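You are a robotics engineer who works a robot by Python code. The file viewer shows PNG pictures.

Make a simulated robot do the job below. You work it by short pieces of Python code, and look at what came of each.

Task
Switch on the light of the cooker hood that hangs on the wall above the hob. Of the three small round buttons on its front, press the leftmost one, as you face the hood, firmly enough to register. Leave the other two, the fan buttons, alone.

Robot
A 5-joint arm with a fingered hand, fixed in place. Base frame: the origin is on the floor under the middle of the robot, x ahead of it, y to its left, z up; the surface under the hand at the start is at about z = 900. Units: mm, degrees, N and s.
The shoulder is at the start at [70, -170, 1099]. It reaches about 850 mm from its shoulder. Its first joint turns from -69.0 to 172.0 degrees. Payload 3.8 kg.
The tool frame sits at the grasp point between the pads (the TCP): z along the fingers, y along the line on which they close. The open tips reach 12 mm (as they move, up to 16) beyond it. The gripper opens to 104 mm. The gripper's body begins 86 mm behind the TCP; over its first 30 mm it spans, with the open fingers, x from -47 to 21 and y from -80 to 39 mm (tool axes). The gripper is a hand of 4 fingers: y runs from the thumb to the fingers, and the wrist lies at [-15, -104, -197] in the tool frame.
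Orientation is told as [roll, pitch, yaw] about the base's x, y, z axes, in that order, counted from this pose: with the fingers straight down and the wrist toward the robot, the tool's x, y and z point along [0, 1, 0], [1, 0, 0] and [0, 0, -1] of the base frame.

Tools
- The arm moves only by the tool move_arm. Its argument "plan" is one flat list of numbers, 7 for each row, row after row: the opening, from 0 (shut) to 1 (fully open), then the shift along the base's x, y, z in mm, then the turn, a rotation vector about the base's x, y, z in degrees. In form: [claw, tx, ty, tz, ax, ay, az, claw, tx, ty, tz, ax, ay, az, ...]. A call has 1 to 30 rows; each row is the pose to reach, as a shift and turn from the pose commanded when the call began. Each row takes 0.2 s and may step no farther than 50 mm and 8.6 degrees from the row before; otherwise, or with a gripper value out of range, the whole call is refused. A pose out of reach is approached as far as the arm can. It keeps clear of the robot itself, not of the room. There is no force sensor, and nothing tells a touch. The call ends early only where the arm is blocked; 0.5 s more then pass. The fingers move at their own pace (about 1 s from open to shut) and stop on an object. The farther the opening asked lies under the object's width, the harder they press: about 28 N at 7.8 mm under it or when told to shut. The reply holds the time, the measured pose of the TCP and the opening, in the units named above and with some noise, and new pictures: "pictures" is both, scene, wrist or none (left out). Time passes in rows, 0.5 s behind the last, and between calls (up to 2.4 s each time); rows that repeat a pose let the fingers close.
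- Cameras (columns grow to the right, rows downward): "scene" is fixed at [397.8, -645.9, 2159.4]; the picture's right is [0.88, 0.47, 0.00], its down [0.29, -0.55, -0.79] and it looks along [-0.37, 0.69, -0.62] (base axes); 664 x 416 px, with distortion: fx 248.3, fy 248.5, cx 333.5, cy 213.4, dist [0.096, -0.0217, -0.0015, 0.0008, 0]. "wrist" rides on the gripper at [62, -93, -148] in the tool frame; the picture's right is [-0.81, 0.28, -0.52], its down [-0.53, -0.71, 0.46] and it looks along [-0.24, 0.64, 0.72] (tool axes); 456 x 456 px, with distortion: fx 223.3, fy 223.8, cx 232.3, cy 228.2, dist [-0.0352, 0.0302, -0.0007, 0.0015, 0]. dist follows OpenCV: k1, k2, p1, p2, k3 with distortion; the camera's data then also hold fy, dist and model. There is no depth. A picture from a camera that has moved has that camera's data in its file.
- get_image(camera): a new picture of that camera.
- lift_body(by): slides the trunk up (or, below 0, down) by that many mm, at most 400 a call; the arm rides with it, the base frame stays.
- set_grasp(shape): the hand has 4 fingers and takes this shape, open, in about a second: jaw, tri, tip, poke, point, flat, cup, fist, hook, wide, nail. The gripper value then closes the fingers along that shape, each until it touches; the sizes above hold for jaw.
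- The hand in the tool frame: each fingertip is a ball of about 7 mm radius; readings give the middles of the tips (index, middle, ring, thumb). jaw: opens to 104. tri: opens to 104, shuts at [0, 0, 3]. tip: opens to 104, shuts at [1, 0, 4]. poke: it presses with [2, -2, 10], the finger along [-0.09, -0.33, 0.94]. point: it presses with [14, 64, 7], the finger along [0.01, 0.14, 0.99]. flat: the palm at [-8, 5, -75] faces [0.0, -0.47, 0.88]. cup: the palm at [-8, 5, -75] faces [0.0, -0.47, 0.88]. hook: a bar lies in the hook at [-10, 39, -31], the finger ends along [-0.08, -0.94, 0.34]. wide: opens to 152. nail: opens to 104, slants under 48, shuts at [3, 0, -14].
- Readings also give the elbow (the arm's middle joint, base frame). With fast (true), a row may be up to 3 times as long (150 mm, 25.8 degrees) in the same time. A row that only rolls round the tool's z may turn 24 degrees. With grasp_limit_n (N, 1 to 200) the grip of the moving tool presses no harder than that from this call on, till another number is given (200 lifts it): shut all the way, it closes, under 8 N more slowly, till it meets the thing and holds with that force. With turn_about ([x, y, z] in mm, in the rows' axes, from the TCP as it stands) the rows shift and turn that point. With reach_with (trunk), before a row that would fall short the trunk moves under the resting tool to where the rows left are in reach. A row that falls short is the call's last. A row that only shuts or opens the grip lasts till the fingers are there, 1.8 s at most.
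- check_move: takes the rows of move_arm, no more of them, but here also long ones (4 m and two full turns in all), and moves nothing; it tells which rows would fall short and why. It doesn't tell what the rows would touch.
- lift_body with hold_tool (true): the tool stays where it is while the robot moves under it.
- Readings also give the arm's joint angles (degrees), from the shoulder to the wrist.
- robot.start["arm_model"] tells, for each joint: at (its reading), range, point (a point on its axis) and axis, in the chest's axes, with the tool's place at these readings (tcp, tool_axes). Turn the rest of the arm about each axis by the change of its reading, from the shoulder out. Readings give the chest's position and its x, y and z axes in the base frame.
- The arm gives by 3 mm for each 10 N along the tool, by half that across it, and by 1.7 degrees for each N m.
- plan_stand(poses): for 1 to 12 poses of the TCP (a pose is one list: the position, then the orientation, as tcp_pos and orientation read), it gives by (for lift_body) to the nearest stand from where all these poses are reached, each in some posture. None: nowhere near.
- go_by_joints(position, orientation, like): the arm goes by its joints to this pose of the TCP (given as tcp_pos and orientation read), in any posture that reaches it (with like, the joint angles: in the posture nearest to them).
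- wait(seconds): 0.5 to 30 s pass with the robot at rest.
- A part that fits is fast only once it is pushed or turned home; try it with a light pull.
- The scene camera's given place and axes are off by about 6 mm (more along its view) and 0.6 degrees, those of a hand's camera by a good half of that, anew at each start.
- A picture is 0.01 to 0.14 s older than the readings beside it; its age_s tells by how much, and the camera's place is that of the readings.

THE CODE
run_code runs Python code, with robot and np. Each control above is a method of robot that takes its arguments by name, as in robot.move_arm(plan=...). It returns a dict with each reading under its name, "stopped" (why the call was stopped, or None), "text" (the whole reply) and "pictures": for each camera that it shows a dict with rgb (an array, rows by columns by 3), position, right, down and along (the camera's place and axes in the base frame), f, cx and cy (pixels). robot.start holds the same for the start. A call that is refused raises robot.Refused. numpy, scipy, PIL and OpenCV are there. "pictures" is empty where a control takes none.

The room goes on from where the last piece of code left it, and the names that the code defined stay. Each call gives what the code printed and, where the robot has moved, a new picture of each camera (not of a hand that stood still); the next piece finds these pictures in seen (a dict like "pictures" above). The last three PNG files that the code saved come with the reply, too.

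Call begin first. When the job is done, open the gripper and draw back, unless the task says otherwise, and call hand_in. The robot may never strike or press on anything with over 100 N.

Request:
begin()

```text
The code runs in /workdir/runs/start0.
time: 0.0
tcp_pos: [625.8, -270.9, 1318.7]
orientation: [0.1, 0.0, 0.0]
grip_width: 103.6
shape: jaw
fingertips: [[6.3, 58.2, 3.1], [-10.5, 59.1, 3.6], [-28.5, 58.8, -0.3], [-1.1, -58.7, 2.6]]
joint angles: [126.9, 10.8, 0.0, 12.7, 0.0, -102.6, -10.8]
elbow: [316.1, -232.2, 1322.1]
trunk travel left (down, up): [-551.0, 389.0]
chest position: [-0.1, 0.6, 1098.3]
chest axes: [[1.0, 0.0, -0.0001], [0.0, 1.0, 0.0002], [0.0001, -0.0002, 1.0]]
at 0 s; pictures: scene, wrist
```

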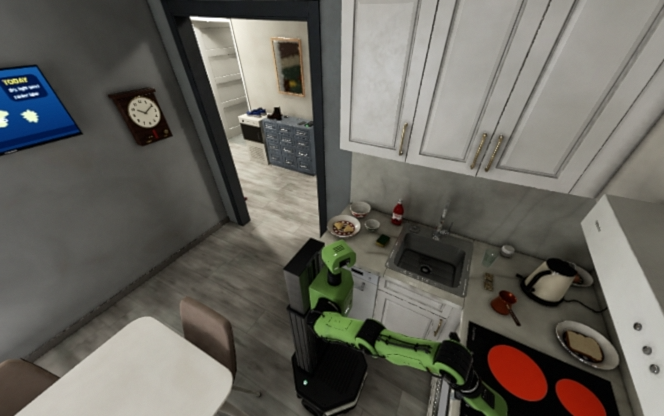

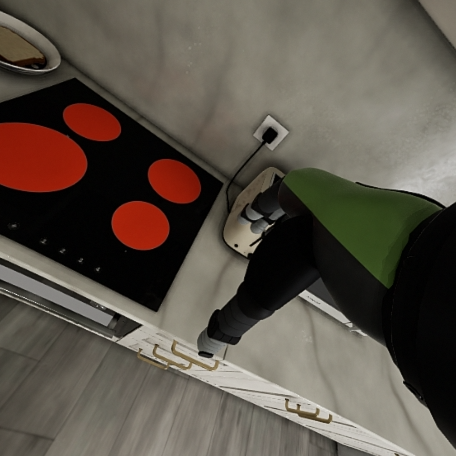

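```python
import numpy as np, cv2, json
from PIL import Image
s=robot.start
for k,v in s.items():
    if k!='pictures': print(k, v)
for c,p in s['pictures'].items():
    print(c,{k:v for k,v in p.items() if k!='rgb'})
im=s['pictures']['scene']['rgb']
Image.fromarray(im).resize((1992,1248),Image.LANCZOS).save('scene_big.png')
Image.fromarray(im[180:416,520:664]).resize((144*6,236*6),Image.LANCZOS).save('scene_crop.png')
```

```text
stopped None
text time: 0.0
tcp_pos: [625.8, -270.9, 1318.7]
orientation: [0.1, 0.0, 0.0]
grip_width: 103.6
shape: jaw
fingertips: [[6.3, 58.2, 3.1], [-10.5, 59.1, 3.6], [-28.5, 58.8, -0.3], [-1.1, -58.7, 2.6]]
joint angles: [126.9, 10.8, 0.0, 12.7, 0.0, -102.6, -10.8]
elbow: [316.1, -232.2, 1322.1]
trunk travel left (down, up): [-551.0, 389.0]
chest position: [-0.1, 0.6, 1098.3]
chest axes: [[1.0, 0.0, -0.0001], [0.0, 1.0, 0.0002], [0.0001, -0.0002, 1.0]]
time 0.0
tcp_pos [625.8, -270.9, 1318.7]
orientation [0.1, 0.0, 0.0]
grip_width 103.6
shape jaw
fingertips [[6.3, 58.2, 3.1], [-10.5, 59.1, 3.6], [-28.5, 58.8, -0.3], [-1.1, -58.7, 2.6]]
joint angles [126.9, 10.8, 0.0, 12.7, 0.0, -102.6, -10.8]
elbow [316.1, -232.2, 1322.1]
trunk travel left (down, up) [-551.0, 389.0]
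chest position [-0.1, 0.6, 1098.3]
chest axes [[1.0, 0.0, -0.0001], [0.0, 1.0, 0.0002], [0.0001, -0.0002, 1.0]]
arm_model {'at': [126.93, 10.81, 0.0, 12.66, 0.0, -102.59, -10.8], 'range': [[-66.0, 170.0], [-23.0, 147.0], [0.0, 0.0], [2.0, 144.0], [0.0, 0.0], [-115.0, 115.0], [-172.0, 172.0]], 'point': [[69.9, -100.2, 0.1], [69.9, -169.4, 0.1], [149.9, -188.5, 60.2], [318.7, -233.0, 224.2], [398.7, -250.8, 273.0], [521.0, -286.0, 417.8], [554.1, -286.1, 373.9]], 'axis': [[0.0, -1.0, 0.0002], [0.6008, -0.0001, -0.7994], [0.0, 0.0, 0.0], [-0.1499, -0.9823, -0.1125], [0.0, 0.0, 0.0], [-0.1499, -0.9823, -0.1125], [0.6018, -0.0004, -0.7987]], 'slides': [False, False, False, False, False, False, False], 'tcp': [625.5, -271.1, 220.6], 'tool_axes': [[0.0002, 1.0, -0.0003], [1.0, -0.0002, 0.0], [0.0, -0.0003, -1.0]]}
scene {'position': array([ 397.8, -645.9, 2159.4]), 'right': array([0.8816, 0.4719, 0.    ]), 'down': array([ 0.2921, -0.5457, -0.7854]), 'along': array([-0.3707,  0.6924, -0.619 ]), 'f': 248.3, 'cx': 333.5, 'cy': 213.4, 'fy': 248.5, 'dist': array([ 0.096 , -0.0217, -0.0015,  0.0008,  0.    ]), 'model': 'radial', 'age_s': 0.055}
wrist {'position': array([ 534.4, -206.6, 1466.3]), 'right': array([ 0.2754, -0.8104,  0.5169]), 'down': array([-0.7138, -0.5327, -0.4548]), 'along': array([ 0.644 , -0.2437, -0.7252]), 'f': 223.3, 'cx': 232.3, 'cy': 228.2, 'fy': 223.8, 'dist': array([-0.0352,  0.0302, -0.0007,  0.0015,  0.    ]), 'model': 'radial', 'age_s': 0.043}
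at 0 s; pictures: scene_big.png, scene_crop.png
```

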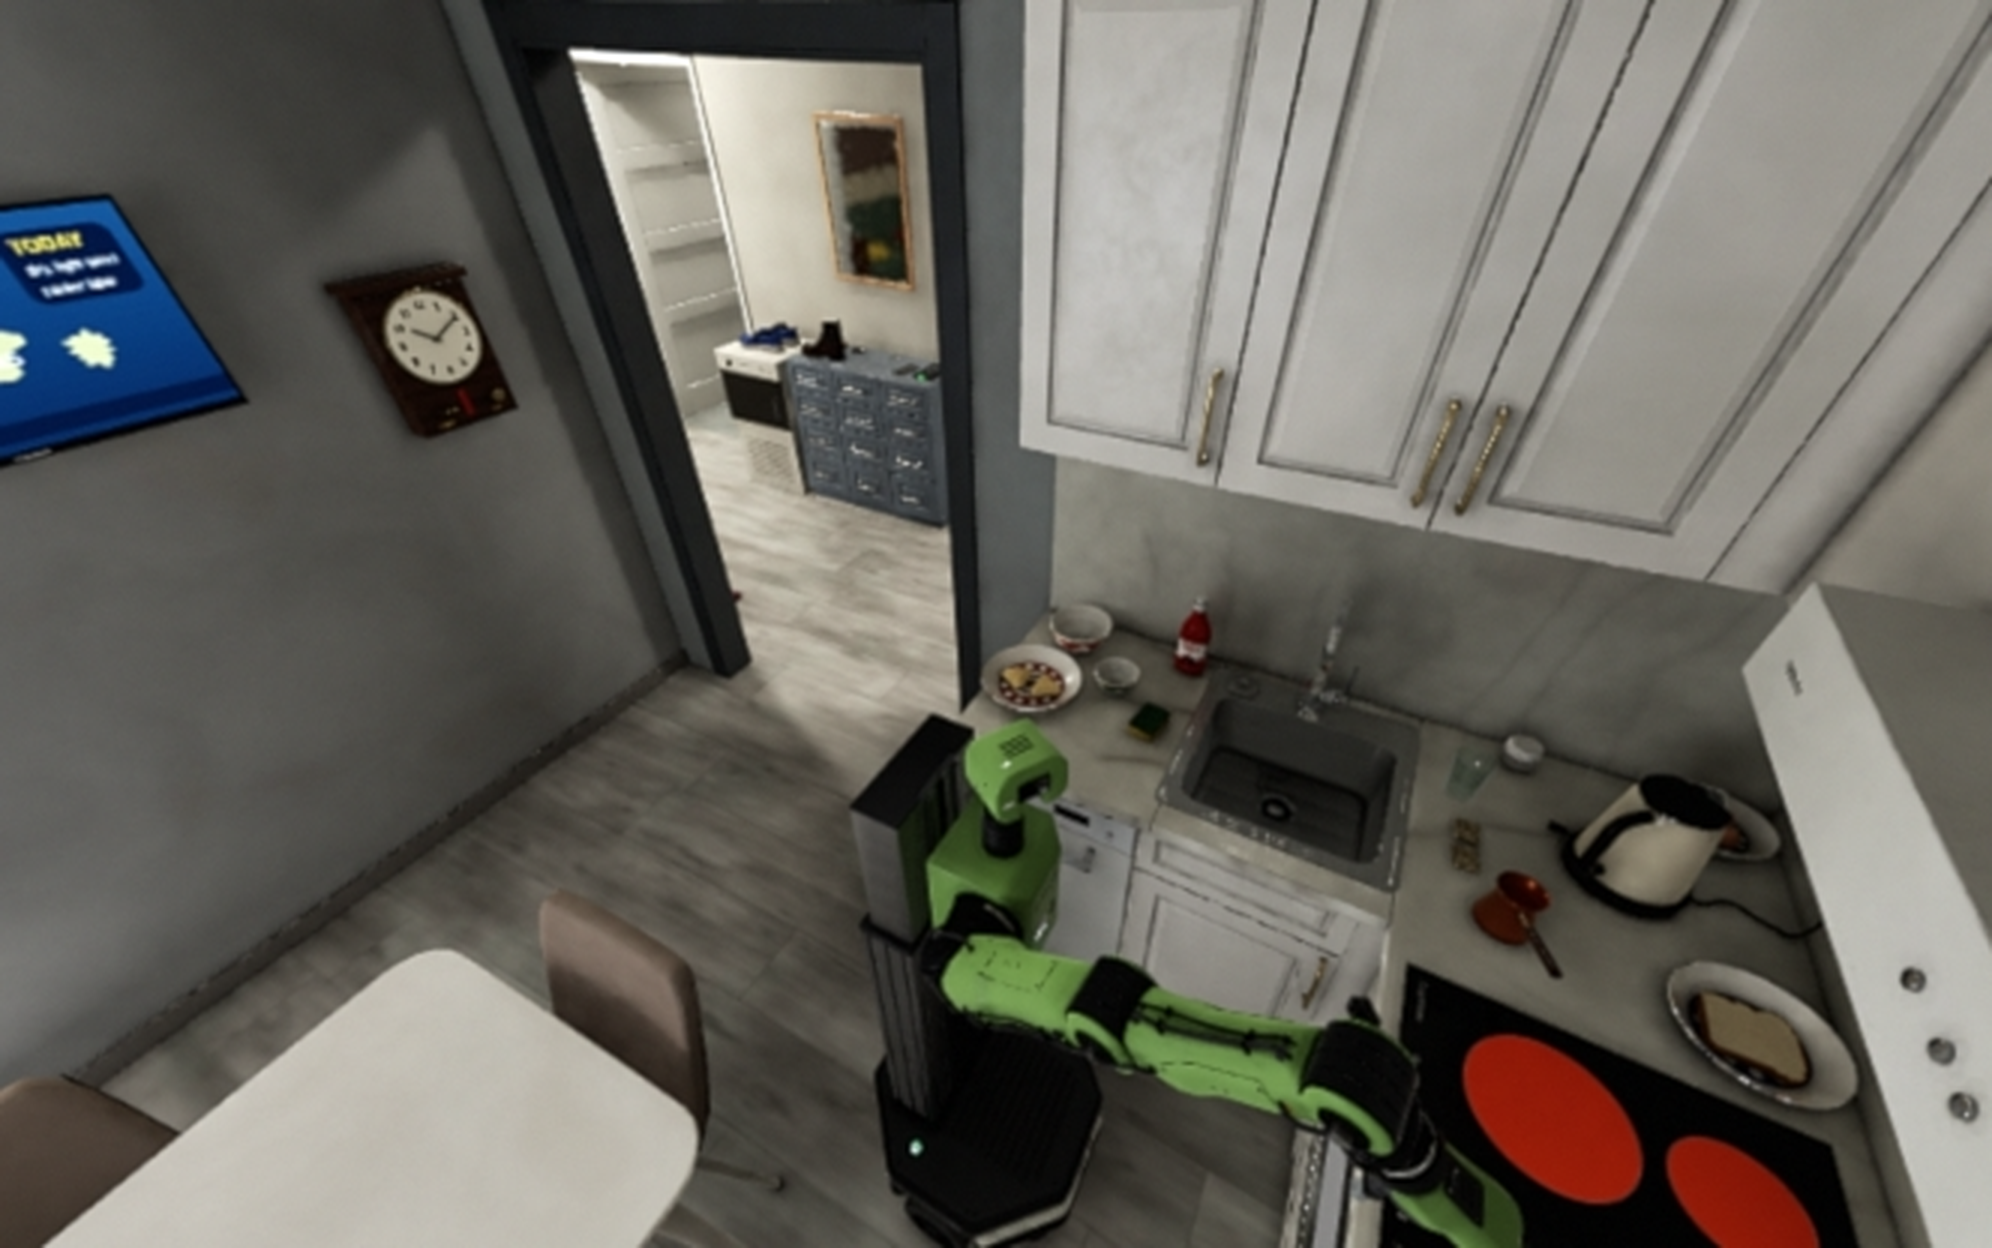

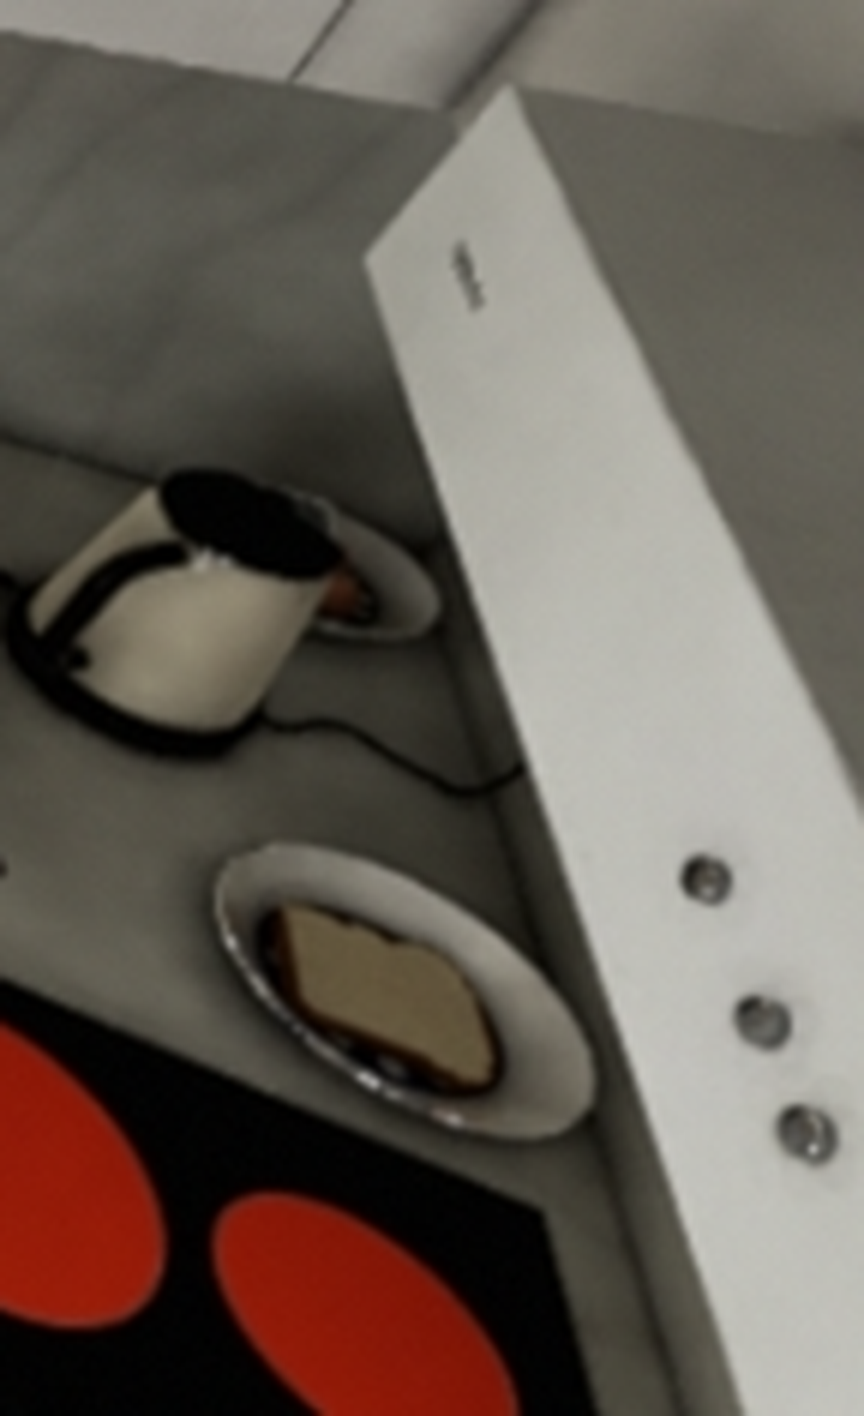

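```python
def ray(p,u,v):
    K=np.array([[p['f'],0,p['cx']],[0,p['fy'],p['cy']],[0,0,1]])
    x=cv2.undistortPointsIter(np.array([[[u,v]]],float),K,np.array(p['dist']),None,None,(cv2.TERM_CRITERIA_COUNT|cv2.TERM_CRITERIA_EPS,100,1e-10))[0,0]
    d=x[0]*np.array(p['right'])+x[1]*np.array(p['down'])+np.array(p['along'])
    return np.array(p['position']),d/np.linalg.norm(d)
def proj(p,X):
    X=np.atleast_2d(X)-np.array(p['position'])
    c=np.stack([X@p['right'],X@p['down'],X@p['along']],1)
    K=np.array([[p['f'],0,p['cx']],[0,p['fy'],p['cy']],[0,0,1]])
    return cv2.projectPoints(c,np.zeros(3),np.zeros(3),K,np.array(p['dist']))[0][:,0]
def onpl(p,u,v,ax,val):
    o,d=ray(p,u,v); return o+d*(val-o[ax])/d[ax]
S=s['pictures']['scene'];W0=s['pictures']['wrist']
np.set_printoptions(precision=1,suppress=True)
for n,(u,v) in dict(hobFL=(469,322),hobBL=(610,381.5),corner=(593,270),c1=(322,236),c2=(463,300)).items(): print(n,onpl(S,u,v,2,900))
for n,(u,v) in dict(hobBL=(75,78),hobBR=(223,182),hobFR=(157,311),edge=(0,265),edge2=(380,435)).items(): print(n,onpl(W0,u,v,2,900))
pts=dict(b1=(520+707/6-.5,180+880/6-.5),b2=(520+763/6-.5,180+1022/6-.5),b3=(520+807/6-.5,180+1133/6-.5),tl=(520+512/6-.5,180+87/6-.5),bl=(520+364/6-.5,180+260/6-.5),bot=(520+745/6-.5,415.5),top=(663.5,180+820/6))
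for x in (650,700,750,800,850):
    print(x)
    for n,(u,v) in pts.items(): print('  ',n,onpl(S,u,v,0,x))
```

```text
hobFL [683.2 295.6 900. ]
hobBL [1203.9  303.   900. ]
corner [1275.7 1010.6  900. ]
c1 [-304.4  486.8  900. ]
c2 [644.4 416.5 900. ]
hobBL [1205.   292.4  900. ]
hobBR [1211.1 -293.1  900. ]
hobFR [ 684.4 -294.7  900. ]
edge [634.5  11.3 900. ]
edge2 [  652.5 -1097.5   900. ]
650
   b1 [ 650.  -306.2 1835.5]
   b2 [ 650.  -338.7 1835.1]
   b3 [ 650.  -361.3 1834.9]
   tl [ 650.   -38.1 1876.3]
   bl [ 650.   -36.  1803.7]
   bot [ 650.  -399.9 1800.4]
   top [ 650.  -315.6 1872.1]
700
   b1 [ 700.  -238.9 1771.3]
   b2 [ 700.  -277.8 1770.7]
   b3 [ 700.  -304.8 1770.6]
   tl [ 700.    82.4 1820.2]
   bl [ 700.    84.9 1733.2]
   bot [ 700.  -351.1 1729.2]
   top [ 700.  -250.1 1815.1]
750
   b1 [ 750.  -171.6 1707. ]
   b2 [ 750.  -216.9 1706.4]
   b3 [ 750.  -248.4 1706.3]
   tl [ 750.   202.9 1764. ]
   bl [ 750.   205.9 1662.7]
   bot [ 750.  -302.3 1658. ]
   top [ 750.  -184.6 1758.2]
800
   b1 [ 800.  -104.2 1642.8]
   b2 [ 800.  -156.  1642.1]
   b3 [ 800.  -192.  1641.9]
   tl [ 800.   323.4 1707.9]
   bl [ 800.   326.8 1592.2]
   bot [ 800.  -253.5 1586.8]
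   top [ 800.  -119.1 1701.2]
850
   b1 [ 850.   -36.9 1578.6]
   b2 [ 850.   -95.1 1577.8]
   b3 [ 850.  -135.5 1577.6]
   tl [ 850.   443.9 1651.8]
   bl [ 850.   447.7 1521.6]
   bot [ 850.  -204.7 1515.6]
   top [ 850.   -53.7 1644.2]
at 0 s; pictures: none, as the robot has not moved
```

```python
from scipy.spatial.transform import Rotation as Rot
from scipy.optimize import least_squares
AM=s['arm_model']
R0=np.array([[0,1,0],[1,0,0],[0,0,-1.]]).T
def ori2R(o): return Rot.from_euler('xyz',o,degrees=True).as_matrix()@R0
def R2ori(R): return Rot.from_matrix(R@R0.T).as_euler('xyz',degrees=True)
def fk(q,chest):
    R=np.eye(3);t=np.zeros(3);P=[]
    for i in range(7):
        a=np.array(AM['axis'][i]);p=np.array(AM['point'][i])
        P.append(R@p+t+chest)
        if np.linalg.norm(a)<.5: continue
        Ri=Rot.from_rotvec(a/np.linalg.norm(a)*np.radians(q[i]-AM['at'][i])).as_matrix()
        t=R@(p-Ri@p)+t;R=R@Ri
    return R@np.array(AM['tcp'])+t+chest,R@np.array(AM['tool_axes']).T,P
idx=[0,1,3,5,6]
lo=np.array([AM['range'][i][0] for i in idx]);hi=np.array([AM['range'][i][1] for i in idx])
def full(v):
    q=np.zeros(7);q[idx]=v;return q
def ik_dir(tip_t,dir_t,X,D,chz,q0):
    dir_t=np.array(dir_t)/np.linalg.norm(dir_t);D=np.array(D)/np.linalg.norm(D)
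    def f(v):
        p,R,_=fk(full(v),np.array([0,0.6,chz]))
        return np.r_[p+R@tip_t-X,200*(R@dir_t-D)]
    r=least_squares(f,np.clip(q0,lo+.1,hi-.1),bounds=(lo,hi))
    return full(r.x),np.linalg.norm(r.fun)
for name,tip,d in (('poke',[2,-2,10],[-.09,-.33,.94]),('point',[14,64,7],[.01,.14,.99])):
  for X in ([600,-100,1600],[800,-100,1640],[850,-40,1580]):
    for chz in (1250,1350,1480):
        sols=[]
        for q0 in ([60,0,60,0,0],[60,10,60,-60,0],[90,0,30,-60,160],[90,0,30,-60,-160]):
            q,e=ik_dir(np.array(tip),d,np.array(X),[1,0,0],chz,np.array(q0,float))
            if e<1 and not any(np.abs(q-x).max()<2 for x in sols): sols.append(q)
        for q in sols:
            p,R,P=fk(q,np.array([0,.6,chz]))
            print(name,X,chz,'q',q[idx],'ori',R2ori(R),'elb',P[3],'wr',P[5])
```

```text
poke [600, -100, 1600] 1250 q [ 68.2  -8.5 108.2 -30.1  -3.2] ori [ 176.   -70.5 -171.1] elb [ 392.8 -118.8 1153.2] wr [ 440.6 -127.6 1434. ]
poke [600, -100, 1600] 1350 q [ 51.  -12.3 116.  -20.4  -5.2] ori [ 166.   -69.7 -161.7] elb [ 346.5  -96.7 1164.4] wr [ 440.6 -117.4 1432.6]
poke [600, -100, 1600] 1480 q [ 30.1 -18.7 116.4   0.9  -4.9] ori [ 145.7  -65.5 -142.8] elb [ 256.7  -60.  1216.6] wr [ 440.6  -91.8 1431.9]
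poke [800, -100, 1640] 1250 q [96.4 -3.7 32.9 17.   1.7] ori [ 178.4  -70.6 -173.3] elb [ 403.2 -146.6 1317.6] wr [ 640.7 -129.9 1474.4]
poke [800, -100, 1640] 1350 q [78.4 -4.4 52.5 15.6  1. ] ori [ 175.7  -70.5 -170.8] elb [ 407.4 -142.5 1310.8] wr [ 640.6 -127.3 1473.9]
poke [800, -100, 1640] 1480 q [62.6 -5.1 58.8 25.1  0.8] ori [ 171.8  -70.2 -167.1] elb [ 383.8 -138.7 1350.8] wr [ 640.6 -123.4 1473.3]
point [600, -100, 1600] 1250 q [ 73.8  -5.3 118.1 -73.3 -11.6] ori [-48.  -78.2  46.8] elb [ 402.8 -137.7 1184.1] wr [ 373.9 -147.4 1467.4]
point [600, -100, 1600] 1350 q [ 55.3  -7.3 128.8 -65.5 -13.6] ori [-44.7 -78.9  43.5] elb [ 363.5 -125.7 1182.5] wr [ 373.9 -145.2 1466.7]
point [600, -100, 1600] 1480 q [ 29.  -13.6 133.  -43.1 -14.8] ori [ -7.8 -81.9   7.1] elb [ 256.1  -89.2 1206. ] wr [ 373.9 -129.3 1462.3]
point [800, -100, 1640] 1250 q [ 88.9  -3.   61.8 -31.9  -7.5] ori [-39.3 -79.7  38.3] elb [ 409.5 -150.8 1273.1] wr [ 573.9 -142.2 1505.7]
point [800, -100, 1640] 1350 q [ 72.8  -3.6  76.1 -30.1  -8.3] ori [-37.9 -79.9  36.9] elb [ 402.3 -147.6 1278. ] wr [ 573.9 -141.5 1505.4]
point [800, -100, 1640] 1480 q [ 55.2  -4.3  83.5 -19.9  -8.5] ori [-32.1 -80.6  31.2] elb [ 364.8 -143.3 1311.1] wr [ 573.9 -138.6 1504.6]
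point [800, -100, 1640] 1480 q [  98.1   -7.2   49.6  -85.9 -166.3] ori [-126.1   76.3   53.7] elb [ 399.1 -126.1 1557.2] wr [ 573.9 -100.  1780.8]
point [850, -40, 1580] 1250 q [ 88.2  -7.2  47.9 -17.9 -16.2] ori [-61.2 -73.9  59.6] elb [ 407.5 -126.1 1268.9] wr [ 623.9  -99.4 1452.4]
point [850, -40, 1580] 1350 q [ 72.5  -8.2  60.9 -15.3 -17.5] ori [-59.  -74.9  57.6] elb [ 399.3 -120.4 1277.4] wr [ 623.9  -97.  1451.2]
point [850, -40, 1580] 1480 q [ 57.5  -9.1  64.1  -3.2 -17.2] ori [-52.6 -77.1  51.3] elb [ 368.4 -114.9 1324.8] wr [ 623.9  -90.9 1448.7]
point [850, -40, 1580] 1480 q [  98.   -10.9   33.3  -68.4 -158.4] ori [-114.2   70.6   65.1] elb [ 395.9 -104.4 1555.7] wr [ 623.9  -56.3 1719.8]
at 0 s; pictures: none, as the robot has not moved
```

```python
r=robot.set_grasp(shape='poke');print(r['text'])
ch=np.array(r['chest position'])
qa=np.array(r['joint angles']);
way=[qa,full([95,3,65,-105,-8]),full([62,-3,110,-85,-5]),full([48,-8,116,-35,-5])]
for a,b in zip(way[:-1],way[1:]):
    for t in np.linspace(0,1,5):
        p,R,P=fk(a+(b-a)*t,ch);print(p,R2ori(R),'wr',P[5],'el',P[3])
```

```text
time: 1.6
tcp_pos: [625.8, -270.9, 1318.8]
orientation: [0.1, 0.0, 0.0]
grip_width: 0.0
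shape: poke
fingertips: [[0.4, 5.9, 5.5], [-9.5, -3.1, -44.7], [-25.0, -7.2, -52.6], [10.9, 1.4, -38.4]]
joint angles: [126.9, 10.8, 0.0, 12.6, 0.0, -102.6, -10.8]
elbow: [316.1, -232.2, 1322.1]
trunk travel left (down, up): [-551.0, 389.0]
chest position: [-0.2, 0.6, 1098.3]
chest axes: [[1.0, 0.0, 0.0], [0.0, 1.0, 0.0002], [0.0, -0.0002, 1.0]]
[ 625.4 -270.4 1318.3] [-0.   0.1  0. ] wr [ 521.2 -285.3 1515.7] el [ 318.6 -232.3 1322.4]
[ 653.4 -255.4 1309.7] [-2.4 -4.3  0. ] wr [ 534.5 -262.1 1499. ] el [ 349.  -221.  1286.6]
[ 673.8 -236.4 1296.2] [-4.3 -8.7  0.8] wr [ 540.7 -238.2 1475.9] el [ 373.9 -209.5 1246.6]
[ 686.  -214.7 1278.4] [ -5.8 -13.1   2. ] wr [ 539.1 -215.1 1447.1] el [ 392.7 -198.  1203.2]
[ 689.1 -191.8 1257. ] [ -6.6 -17.6   3.6] wr [ 529.5 -194.1 1413.7] el [ 404.9 -186.5 1157.5]
[ 689.1 -191.8 1257. ] [ -6.6 -17.6   3.6] wr [ 529.5 -194.1 1413.7] el [ 404.9 -186.5 1157.5]
[ 701.3 -174.6 1238.3] [ -7.3 -25.6   5. ] wr [ 521.4 -180.1 1371.1] el [ 410.3 -177.6 1108.8]
[ 702.1 -157.8 1221.2] [ -7.4 -33.7   6.2] wr [ 505.7 -168.7 1327.6] el [ 408.3 -168.8 1059.8]
[ 691.3 -143.  1206.4] [ -6.9 -41.8   7.1] wr [ 482.3 -160.2 1284.2] el [ 399.2 -159.9 1011.6]
[ 669.2 -131.5 1194.5] [ -5.6 -49.9   7.2] wr [ 451.9 -154.5 1241.9] el [ 383.  -151.   965.4]
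[ 669.2 -131.5 1194.5] [ -5.6 -49.9   7.2] wr [ 451.9 -154.5 1241.9] el [ 383.  -151.   965.4]
[ 674.5 -123.  1214.1] [ -5.6 -60.5   7.8] wr [ 452.5 -149.2 1220.6] el [ 373.9 -143.6  946.8]
[ 671.1 -116.9 1234.3] [ -5.  -71.    7.7] wr [ 451.8 -144.2 1199.7] el [ 363.5 -136.3  928.8]
[ 659.1 -113.6 1253.7] [ -1.4 -81.6   4.3] wr [ 449.8 -139.5 1179.2] el [ 352.  -128.9  911.7]
[ 639.1 -113.5 1271.1] [ 145.2  -87.5 -142.4] wr [ 446.7 -135.1 1159.1] el [ 339.4 -121.5  895.5]
at 2 s; pictures: scene, wrist
```

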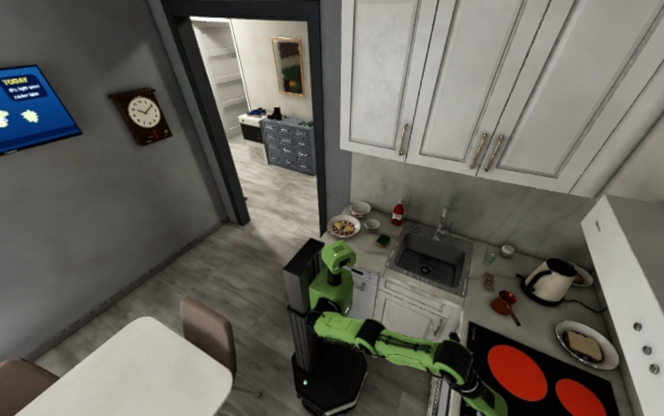

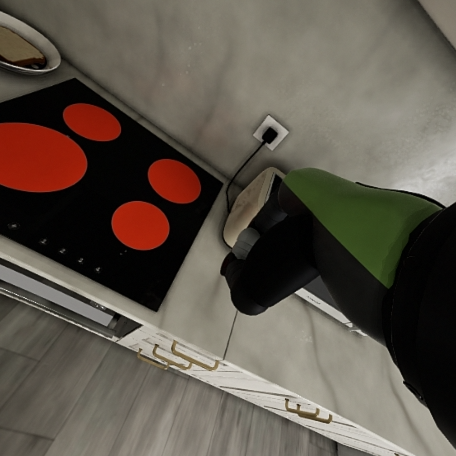

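```python
def pose(r): return np.array(r['tcp_pos']),ori2R(r['orientation'])
def rows_from(p0,R0_,poses,g):
    out=[]
    for p,R in poses:
        out+= [g,*(p-p0),*np.degrees(Rot.from_matrix(R@R0_.T).as_rotvec())]
    return [float(x) for x in out]
poses=[]
for a,b in zip(way[:-1],way[1:]):
    for t in np.linspace(0,1,9)[1:]:
        p,R,P=fk(a+(b-a)*t,ch);poses.append((p,R))
p0,Rr=pose(r)
plan=rows_from(p0,Rr,poses,1.0)
c=robot.check_move(plan=plan);print(c['text'])
```

```text
every row is in reach
fingertips at the last pose, as now bent (base frame): [[644.0, -112.0, 1278.0], [594.0, -125.0, 1266.0], [588.0, -141.0, 1262.0], [599.0, -106.0, 1271.0]]
at 2 s; pictures: scene, wrist
```

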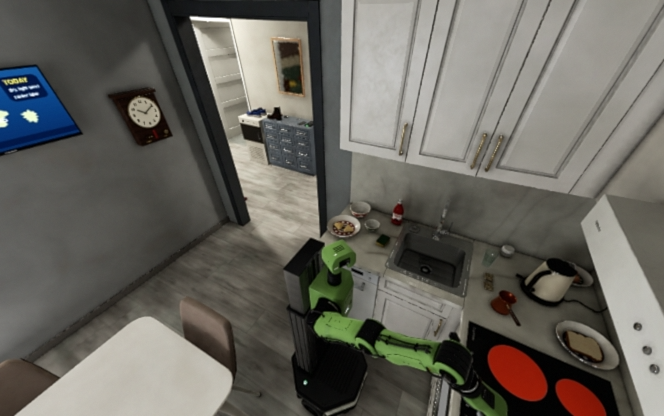

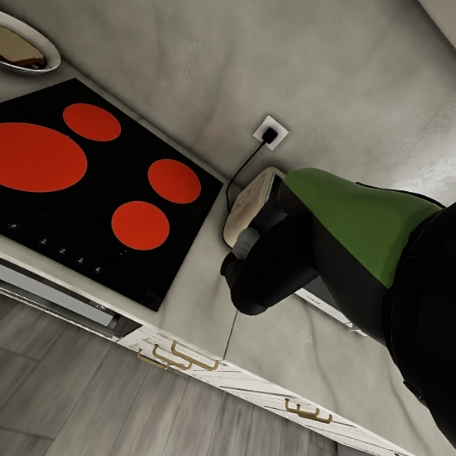

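```python
r=robot.move_arm(plan=plan,pictures='both');print(r['text'])
L1=r['pictures']
```

```text
time: 6.9
tcp_pos: [639.2, -112.8, 1270.9]
orientation: [143.8, -87.2, -140.8]
grip_width: 0.0
shape: poke
fingertips: [[2.4, 1.4, 3.0], [-9.0, -3.6, -47.0], [-24.8, -7.1, -54.5], [5.9, -2.8, -40.6]]
joint angles: [47.9, -8.1, 0.0, 116.1, 0.0, -34.8, -4.9]
elbow: [338.5, -118.8, 895.1]
joints allow a turn about the tool's z of: [0.0, 0.0]
trunk travel left (down, up): [-551.0, 389.0]
chest position: [-0.1, 0.7, 1098.3]
chest axes: [[1.0, 0.0, -0.0001], [0.0, 1.0, 0.0], [0.0001, 0.0, 1.0]]
at 7 s; pictures: scene, wrist
```

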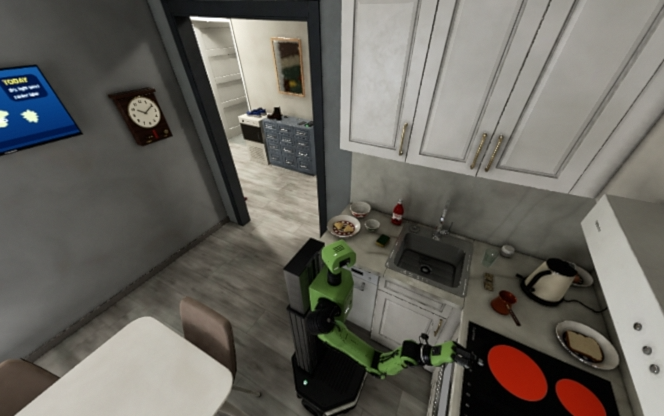

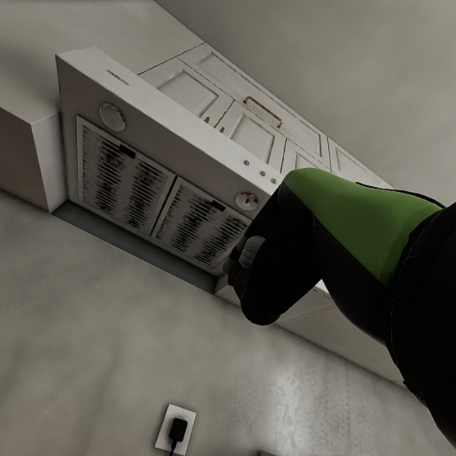

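```python
W1=L1['wrist']
def crop(p,u0,v0,u1,v1,k,name):
    Image.fromarray(p['rgb'][v0:v1,u0:u1]).resize(((u1-u0)*k,(v1-v0)*k),Image.BICUBIC).save(name)
crop(W1,220,140,300,220,10,'w1.png')
crop(W1,0,0,456,456,3,'w1b.png')
def tri(obs):
    A=np.zeros((3,3));b=np.zeros(3);rs=[]
    for p,u,v in obs:
        o,d=ray(p,u,v);M=np.eye(3)-np.outer(d,d);A+=M;b+=M@o;rs.append((M,o))
    X=np.linalg.solve(A,b);return X,[round(np.linalg.norm(M@(X-o)),1) for M,o in rs]
for n,uv in dict(b1=(246,162),b2=(262.5,173),b3=(273.5,180.5),tl=(94,46),bl=(55,54)).items():
    print(n,tri([(S,*pts[n]),(W1,*uv)]))
```

```text
b1 (array([ 783.3, -128.5, 1664.6]), [np.float64(1.2), np.float64(1.2)])
b2 (array([ 783. , -178.4, 1664.2]), [np.float64(1.3), np.float64(1.3)])
b3 (array([ 783. , -212.8, 1663.8]), [np.float64(1.4), np.float64(1.4)])
tl (array([ 788.4,  291.6, 1722.1]), [np.float64(1.6), np.float64(1.6)])
bl (array([ 787.7,  292.5, 1611.3]), [np.float64(1.7), np.float64(1.7)])
at 7 s; pictures: w1.png, w1b.png
```

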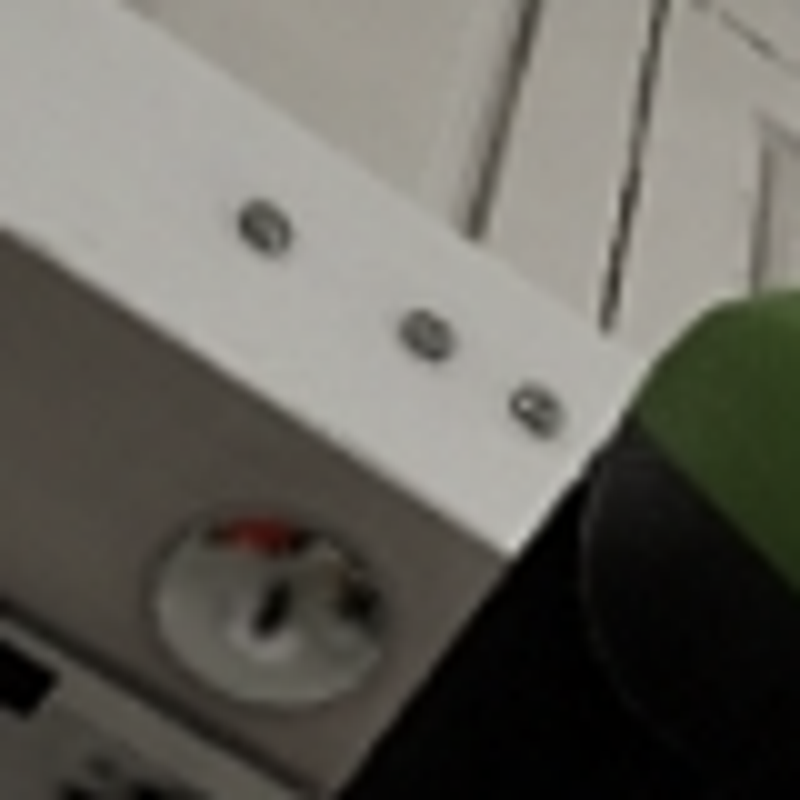

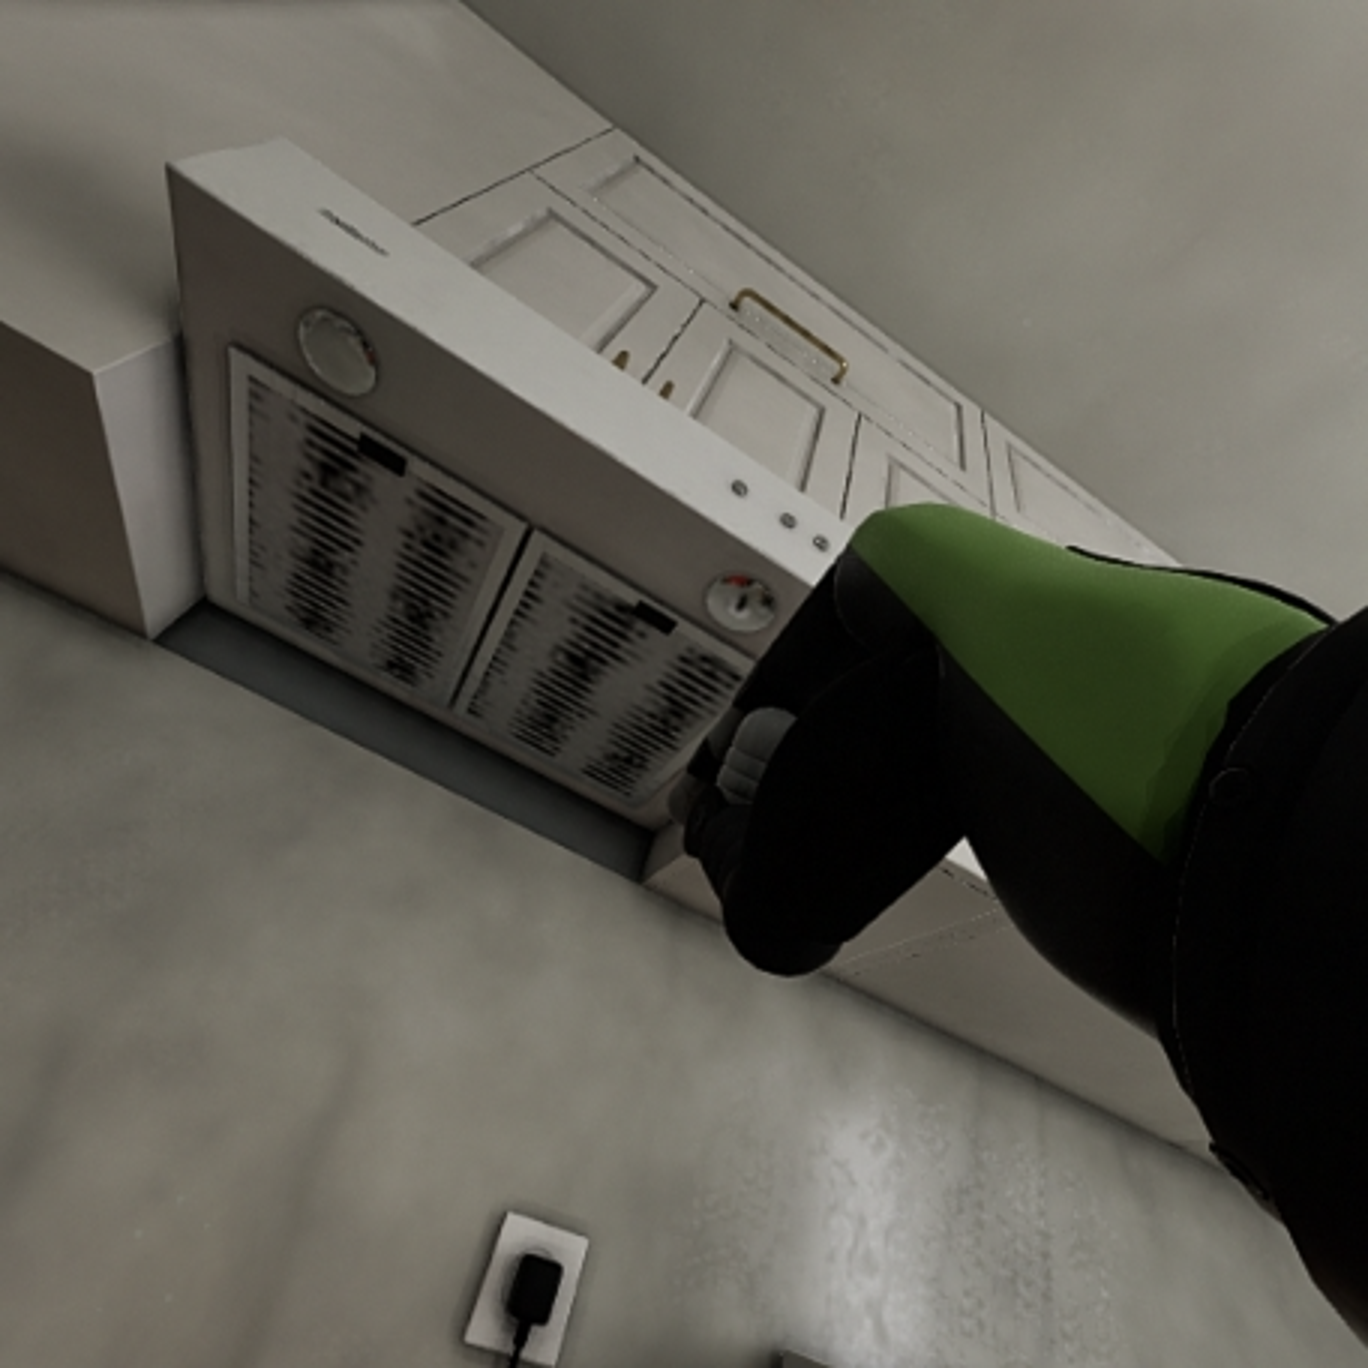

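```python
r=robot.lift_body(by=170);print(r['text'])
r=robot.wait(seconds=0.7)
W2=robot.get_image(camera='wrist')['pictures']['wrist']
r=robot.lift_body(by=130);print(r['text'])
r=robot.wait(seconds=0.7)
g=robot.get_image(camera='wrist');W3=g['pictures']['wrist'];print(g['text'])
B=np.array([783.3,-128.5,1664.6])
for W,n in ((W2,'w2.png'),(W3,'w3.png')):
    u,v=proj(W,B)[0];print(u,v);u0=int(u)-40;v0=int(v)-40;print(u0,v0)
    crop(W,u0,v0,u0+100,v0+100,9,n)
```

```text
time: 9.5
tcp_pos: [638.5, -114.0, 1441.2]
orientation: [143.1, -87.4, -140.3]
grip_width: 0.0
shape: poke
fingertips: [[2.4, 1.4, 3.0], [-9.0, -3.6, -47.0], [-24.8, -7.1, -54.5], [5.9, -2.8, -40.6]]
joint angles: [47.8, -8.2, 0.0, 116.2, 0.0, -34.9, -5.0]
elbow: [339.2, -124.9, 1064.4]
trunk travel left (down, up): [-721.0, 219.0]
chest position: [-0.3, -0.1, 1269.6]
chest axes: [[1.0, 0.0, -0.0003], [0.0, 1.0, 0.0001], [0.0003, -0.0001, 1.0]]
time: 12.3
tcp_pos: [639.2, -114.7, 1571.0]
orientation: [142.8, -87.3, -139.8]
grip_width: 0.0
shape: poke
fingertips: [[2.4, 1.4, 3.0], [-9.0, -3.6, -47.0], [-24.8, -7.1, -54.5], [5.9, -2.8, -40.6]]
joint angles: [47.8, -8.1, 0.0, 116.2, 0.0, -34.9, -4.9]
elbow: [341.3, -122.3, 1196.1]
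trunk travel left (down, up): [-851.0, 89.0]
chest position: [0.9, 0.7, 1397.1]
chest axes: [[1.0, 0.0, -0.0003], [0.0, 1.0, 0.0002], [0.0003, -0.0002, 1.0]]
taken
230.3966321217467 206.3893791831889
190 166
210.25512797844868 259.87716568948616
170 219
at 13 s; pictures: scene, wrist, w2.png, w3.png
```

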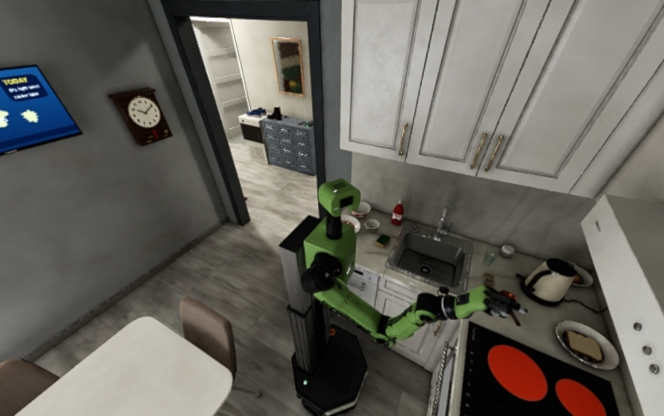

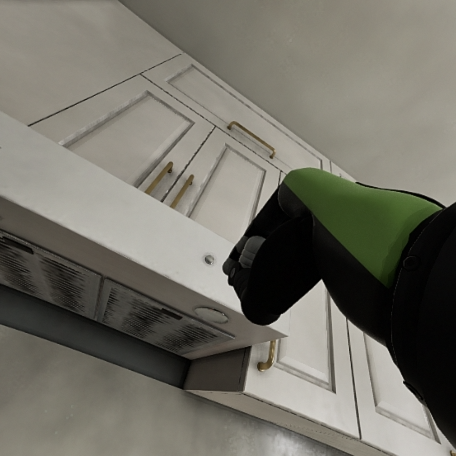

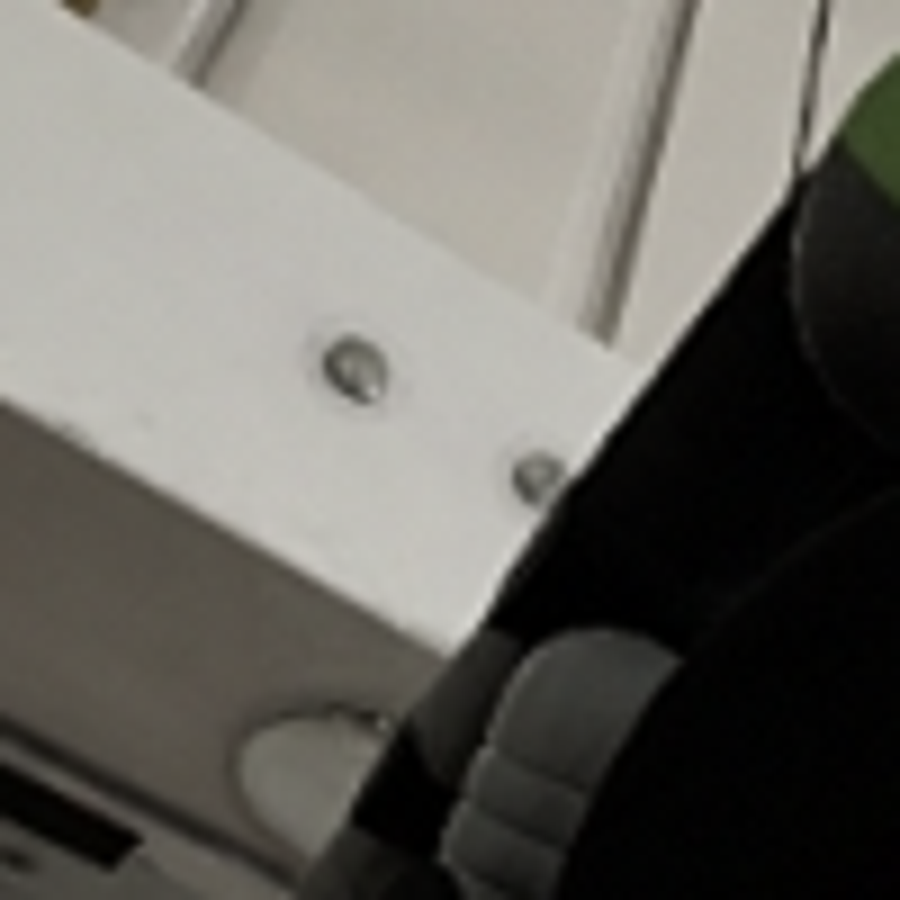

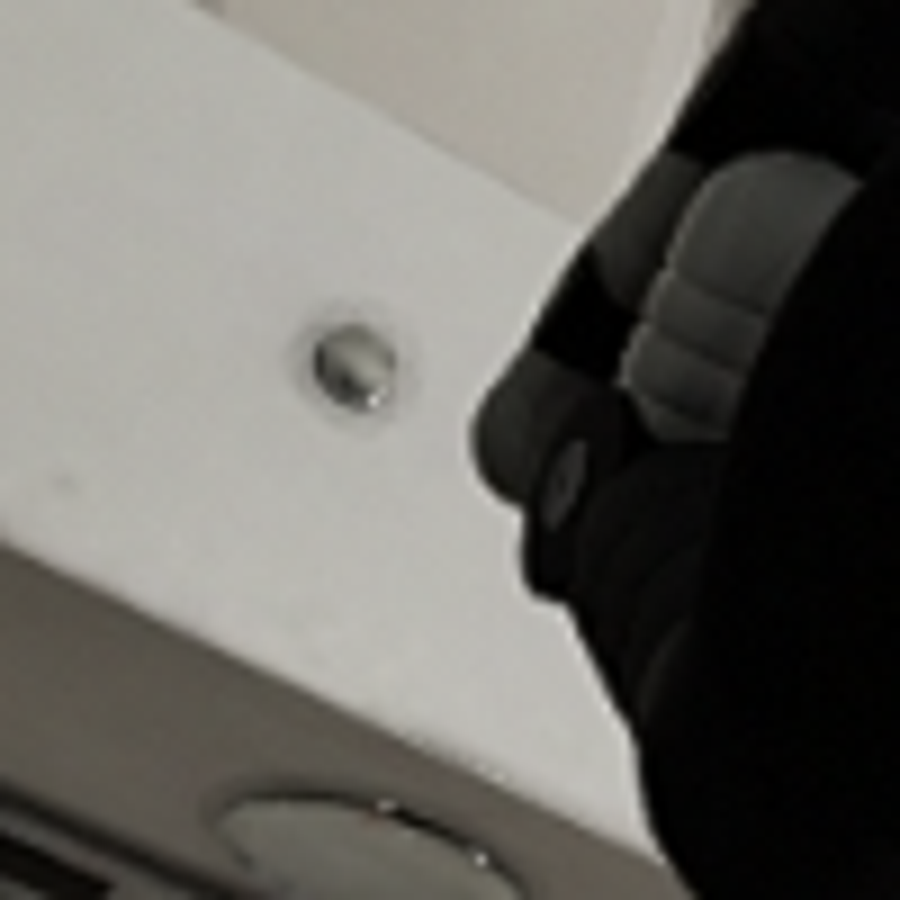

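```python
obs=[(W1,220+265/10-.5,140+228/10-.5),(W2,190+355/9-.5,166+369/9-.5),(W3,170+354/9-.5,219+367/9-.5)]
print(tri(obs),tri(obs+[(S,*pts['b1'])]))
TIP=np.array([2.4,1.4,3.0]);FD=np.array([-.09,-.33,.94])
def tipof(r):
    p,R=pose(r);return p+R@np.array(r['fingertips'][0])
def plan_tip(r,X,step=15,D=(1,0,0),hold=1):
    p0,Rr=pose(r);q0=np.array(r['joint angles']);chz=r['chest position'][2]
    X0=p0+Rr@TIP;D0=Rr@FD/np.linalg.norm(FD);D=np.array(D,float)
    ang=np.degrees(np.arccos(np.clip(D0@D/np.linalg.norm(D),-1,1)))
    n=int(max(1,np.ceil(np.linalg.norm(X-X0)/step),np.ceil(ang/4)))
    poses=[];q=q0
    for t in np.linspace(0,1,n+1)[1:]:
        Xi=X0+(X-X0)*t
        q,e=ik_dir(TIP,FD,Xi,D0+(D-D0)*t,chz,q[idx]);assert e<1,e
        p,R,P=fk(q,np.array([0,.6,chz]));poses.append((p,R))
    poses+= [poses[-1]]*hold
    return rows_from(p0,Rr,poses,1.0),q
views=[]
for X in ([715,-150,1640],[720,-190,1665]):
    plan,q=plan_tip(r,np.array(X,float));print(q)
    r=robot.move_arm(plan=plan);r=robot.wait(seconds=.5);print(r['text'],tipof(r))
    views.append(robot.get_image(camera='wrist')['pictures']['wrist'])
def show(W,name,B,k=10,h=45):
    u,v=proj(W,B)[0];u0=int(u)-h;v0=int(v)-h;print(name,'pred',u,v,'origin',u0,v0)
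    crop(W,u0,v0,u0+2*h,v0+2*h,k,name);return u0,v0
o4=show(views[0],'w4.png',B);o5=show(views[1],'w5.png',B)
```

```text
(array([ 786.8, -128. , 1666.6]), [np.float64(2.3), np.float64(1.3), np.float64(1.1)]) (array([ 784. , -127.2, 1664. ]), [np.float64(2.7), np.float64(1.2), np.float64(1.2), np.float64(0.8)])
[60.3  0.4  0.  85.5  0.   0.7  6.6]
time: 15.4
tcp_pos: [712.6, -153.3, 1638.3]
orientation: [170.1, -70.0, -165.7]
grip_width: 0.0
shape: poke
fingertips: [[2.4, 1.4, 3.0], [-9.0, -3.6, -47.0], [-24.8, -7.1, -54.5], [5.9, -2.8, -40.6]]
joint angles: [60.0, 0.3, 0.0, 85.8, 0.0, 0.7, 6.3]
elbow: [378.9, -170.3, 1256.8]
trunk travel left (down, up): [-851.0, 89.0]
chest position: [0.7, 0.6, 1397.2]
chest axes: [[1.0, 0.0, -0.0002], [0.0, 1.0, 0.0002], [0.0002, -0.0002, 1.0]] [ 714.7 -150.8 1640.8]
[64.2  5.6  0.  82.2  0.   0.1 12.3]
time: 17.3
tcp_pos: [718.4, -192.8, 1662.7]
orientation: [167.4, -70.0, -163.1]
grip_width: 0.0
shape: poke
fingertips: [[2.4, 1.4, 3.0], [-9.0, -3.6, -47.0], [-24.8, -7.1, -54.5], [5.9, -2.8, -40.6]]
joint angles: [64.1, 5.5, 0.0, 82.5, 0.0, -0.3, 12.0]
elbow: [387.4, -205.2, 1279.0]
trunk travel left (down, up): [-851.0, 89.0]
chest position: [0.6, 0.7, 1397.2]
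chest axes: [[1.0, 0.0, -0.0001], [0.0, 1.0, 0.0002], [0.0001, -0.0002, 1.0]] [ 720.6 -190.4 1665.2]
w4.png pred 179.74230158817198 284.68237388909284 origin 134 239
w5.png pred 136.6295162718586 284.98919071548363 origin 91 239
at 17 s; pictures: scene, wrist, w4.png, w5.png
```

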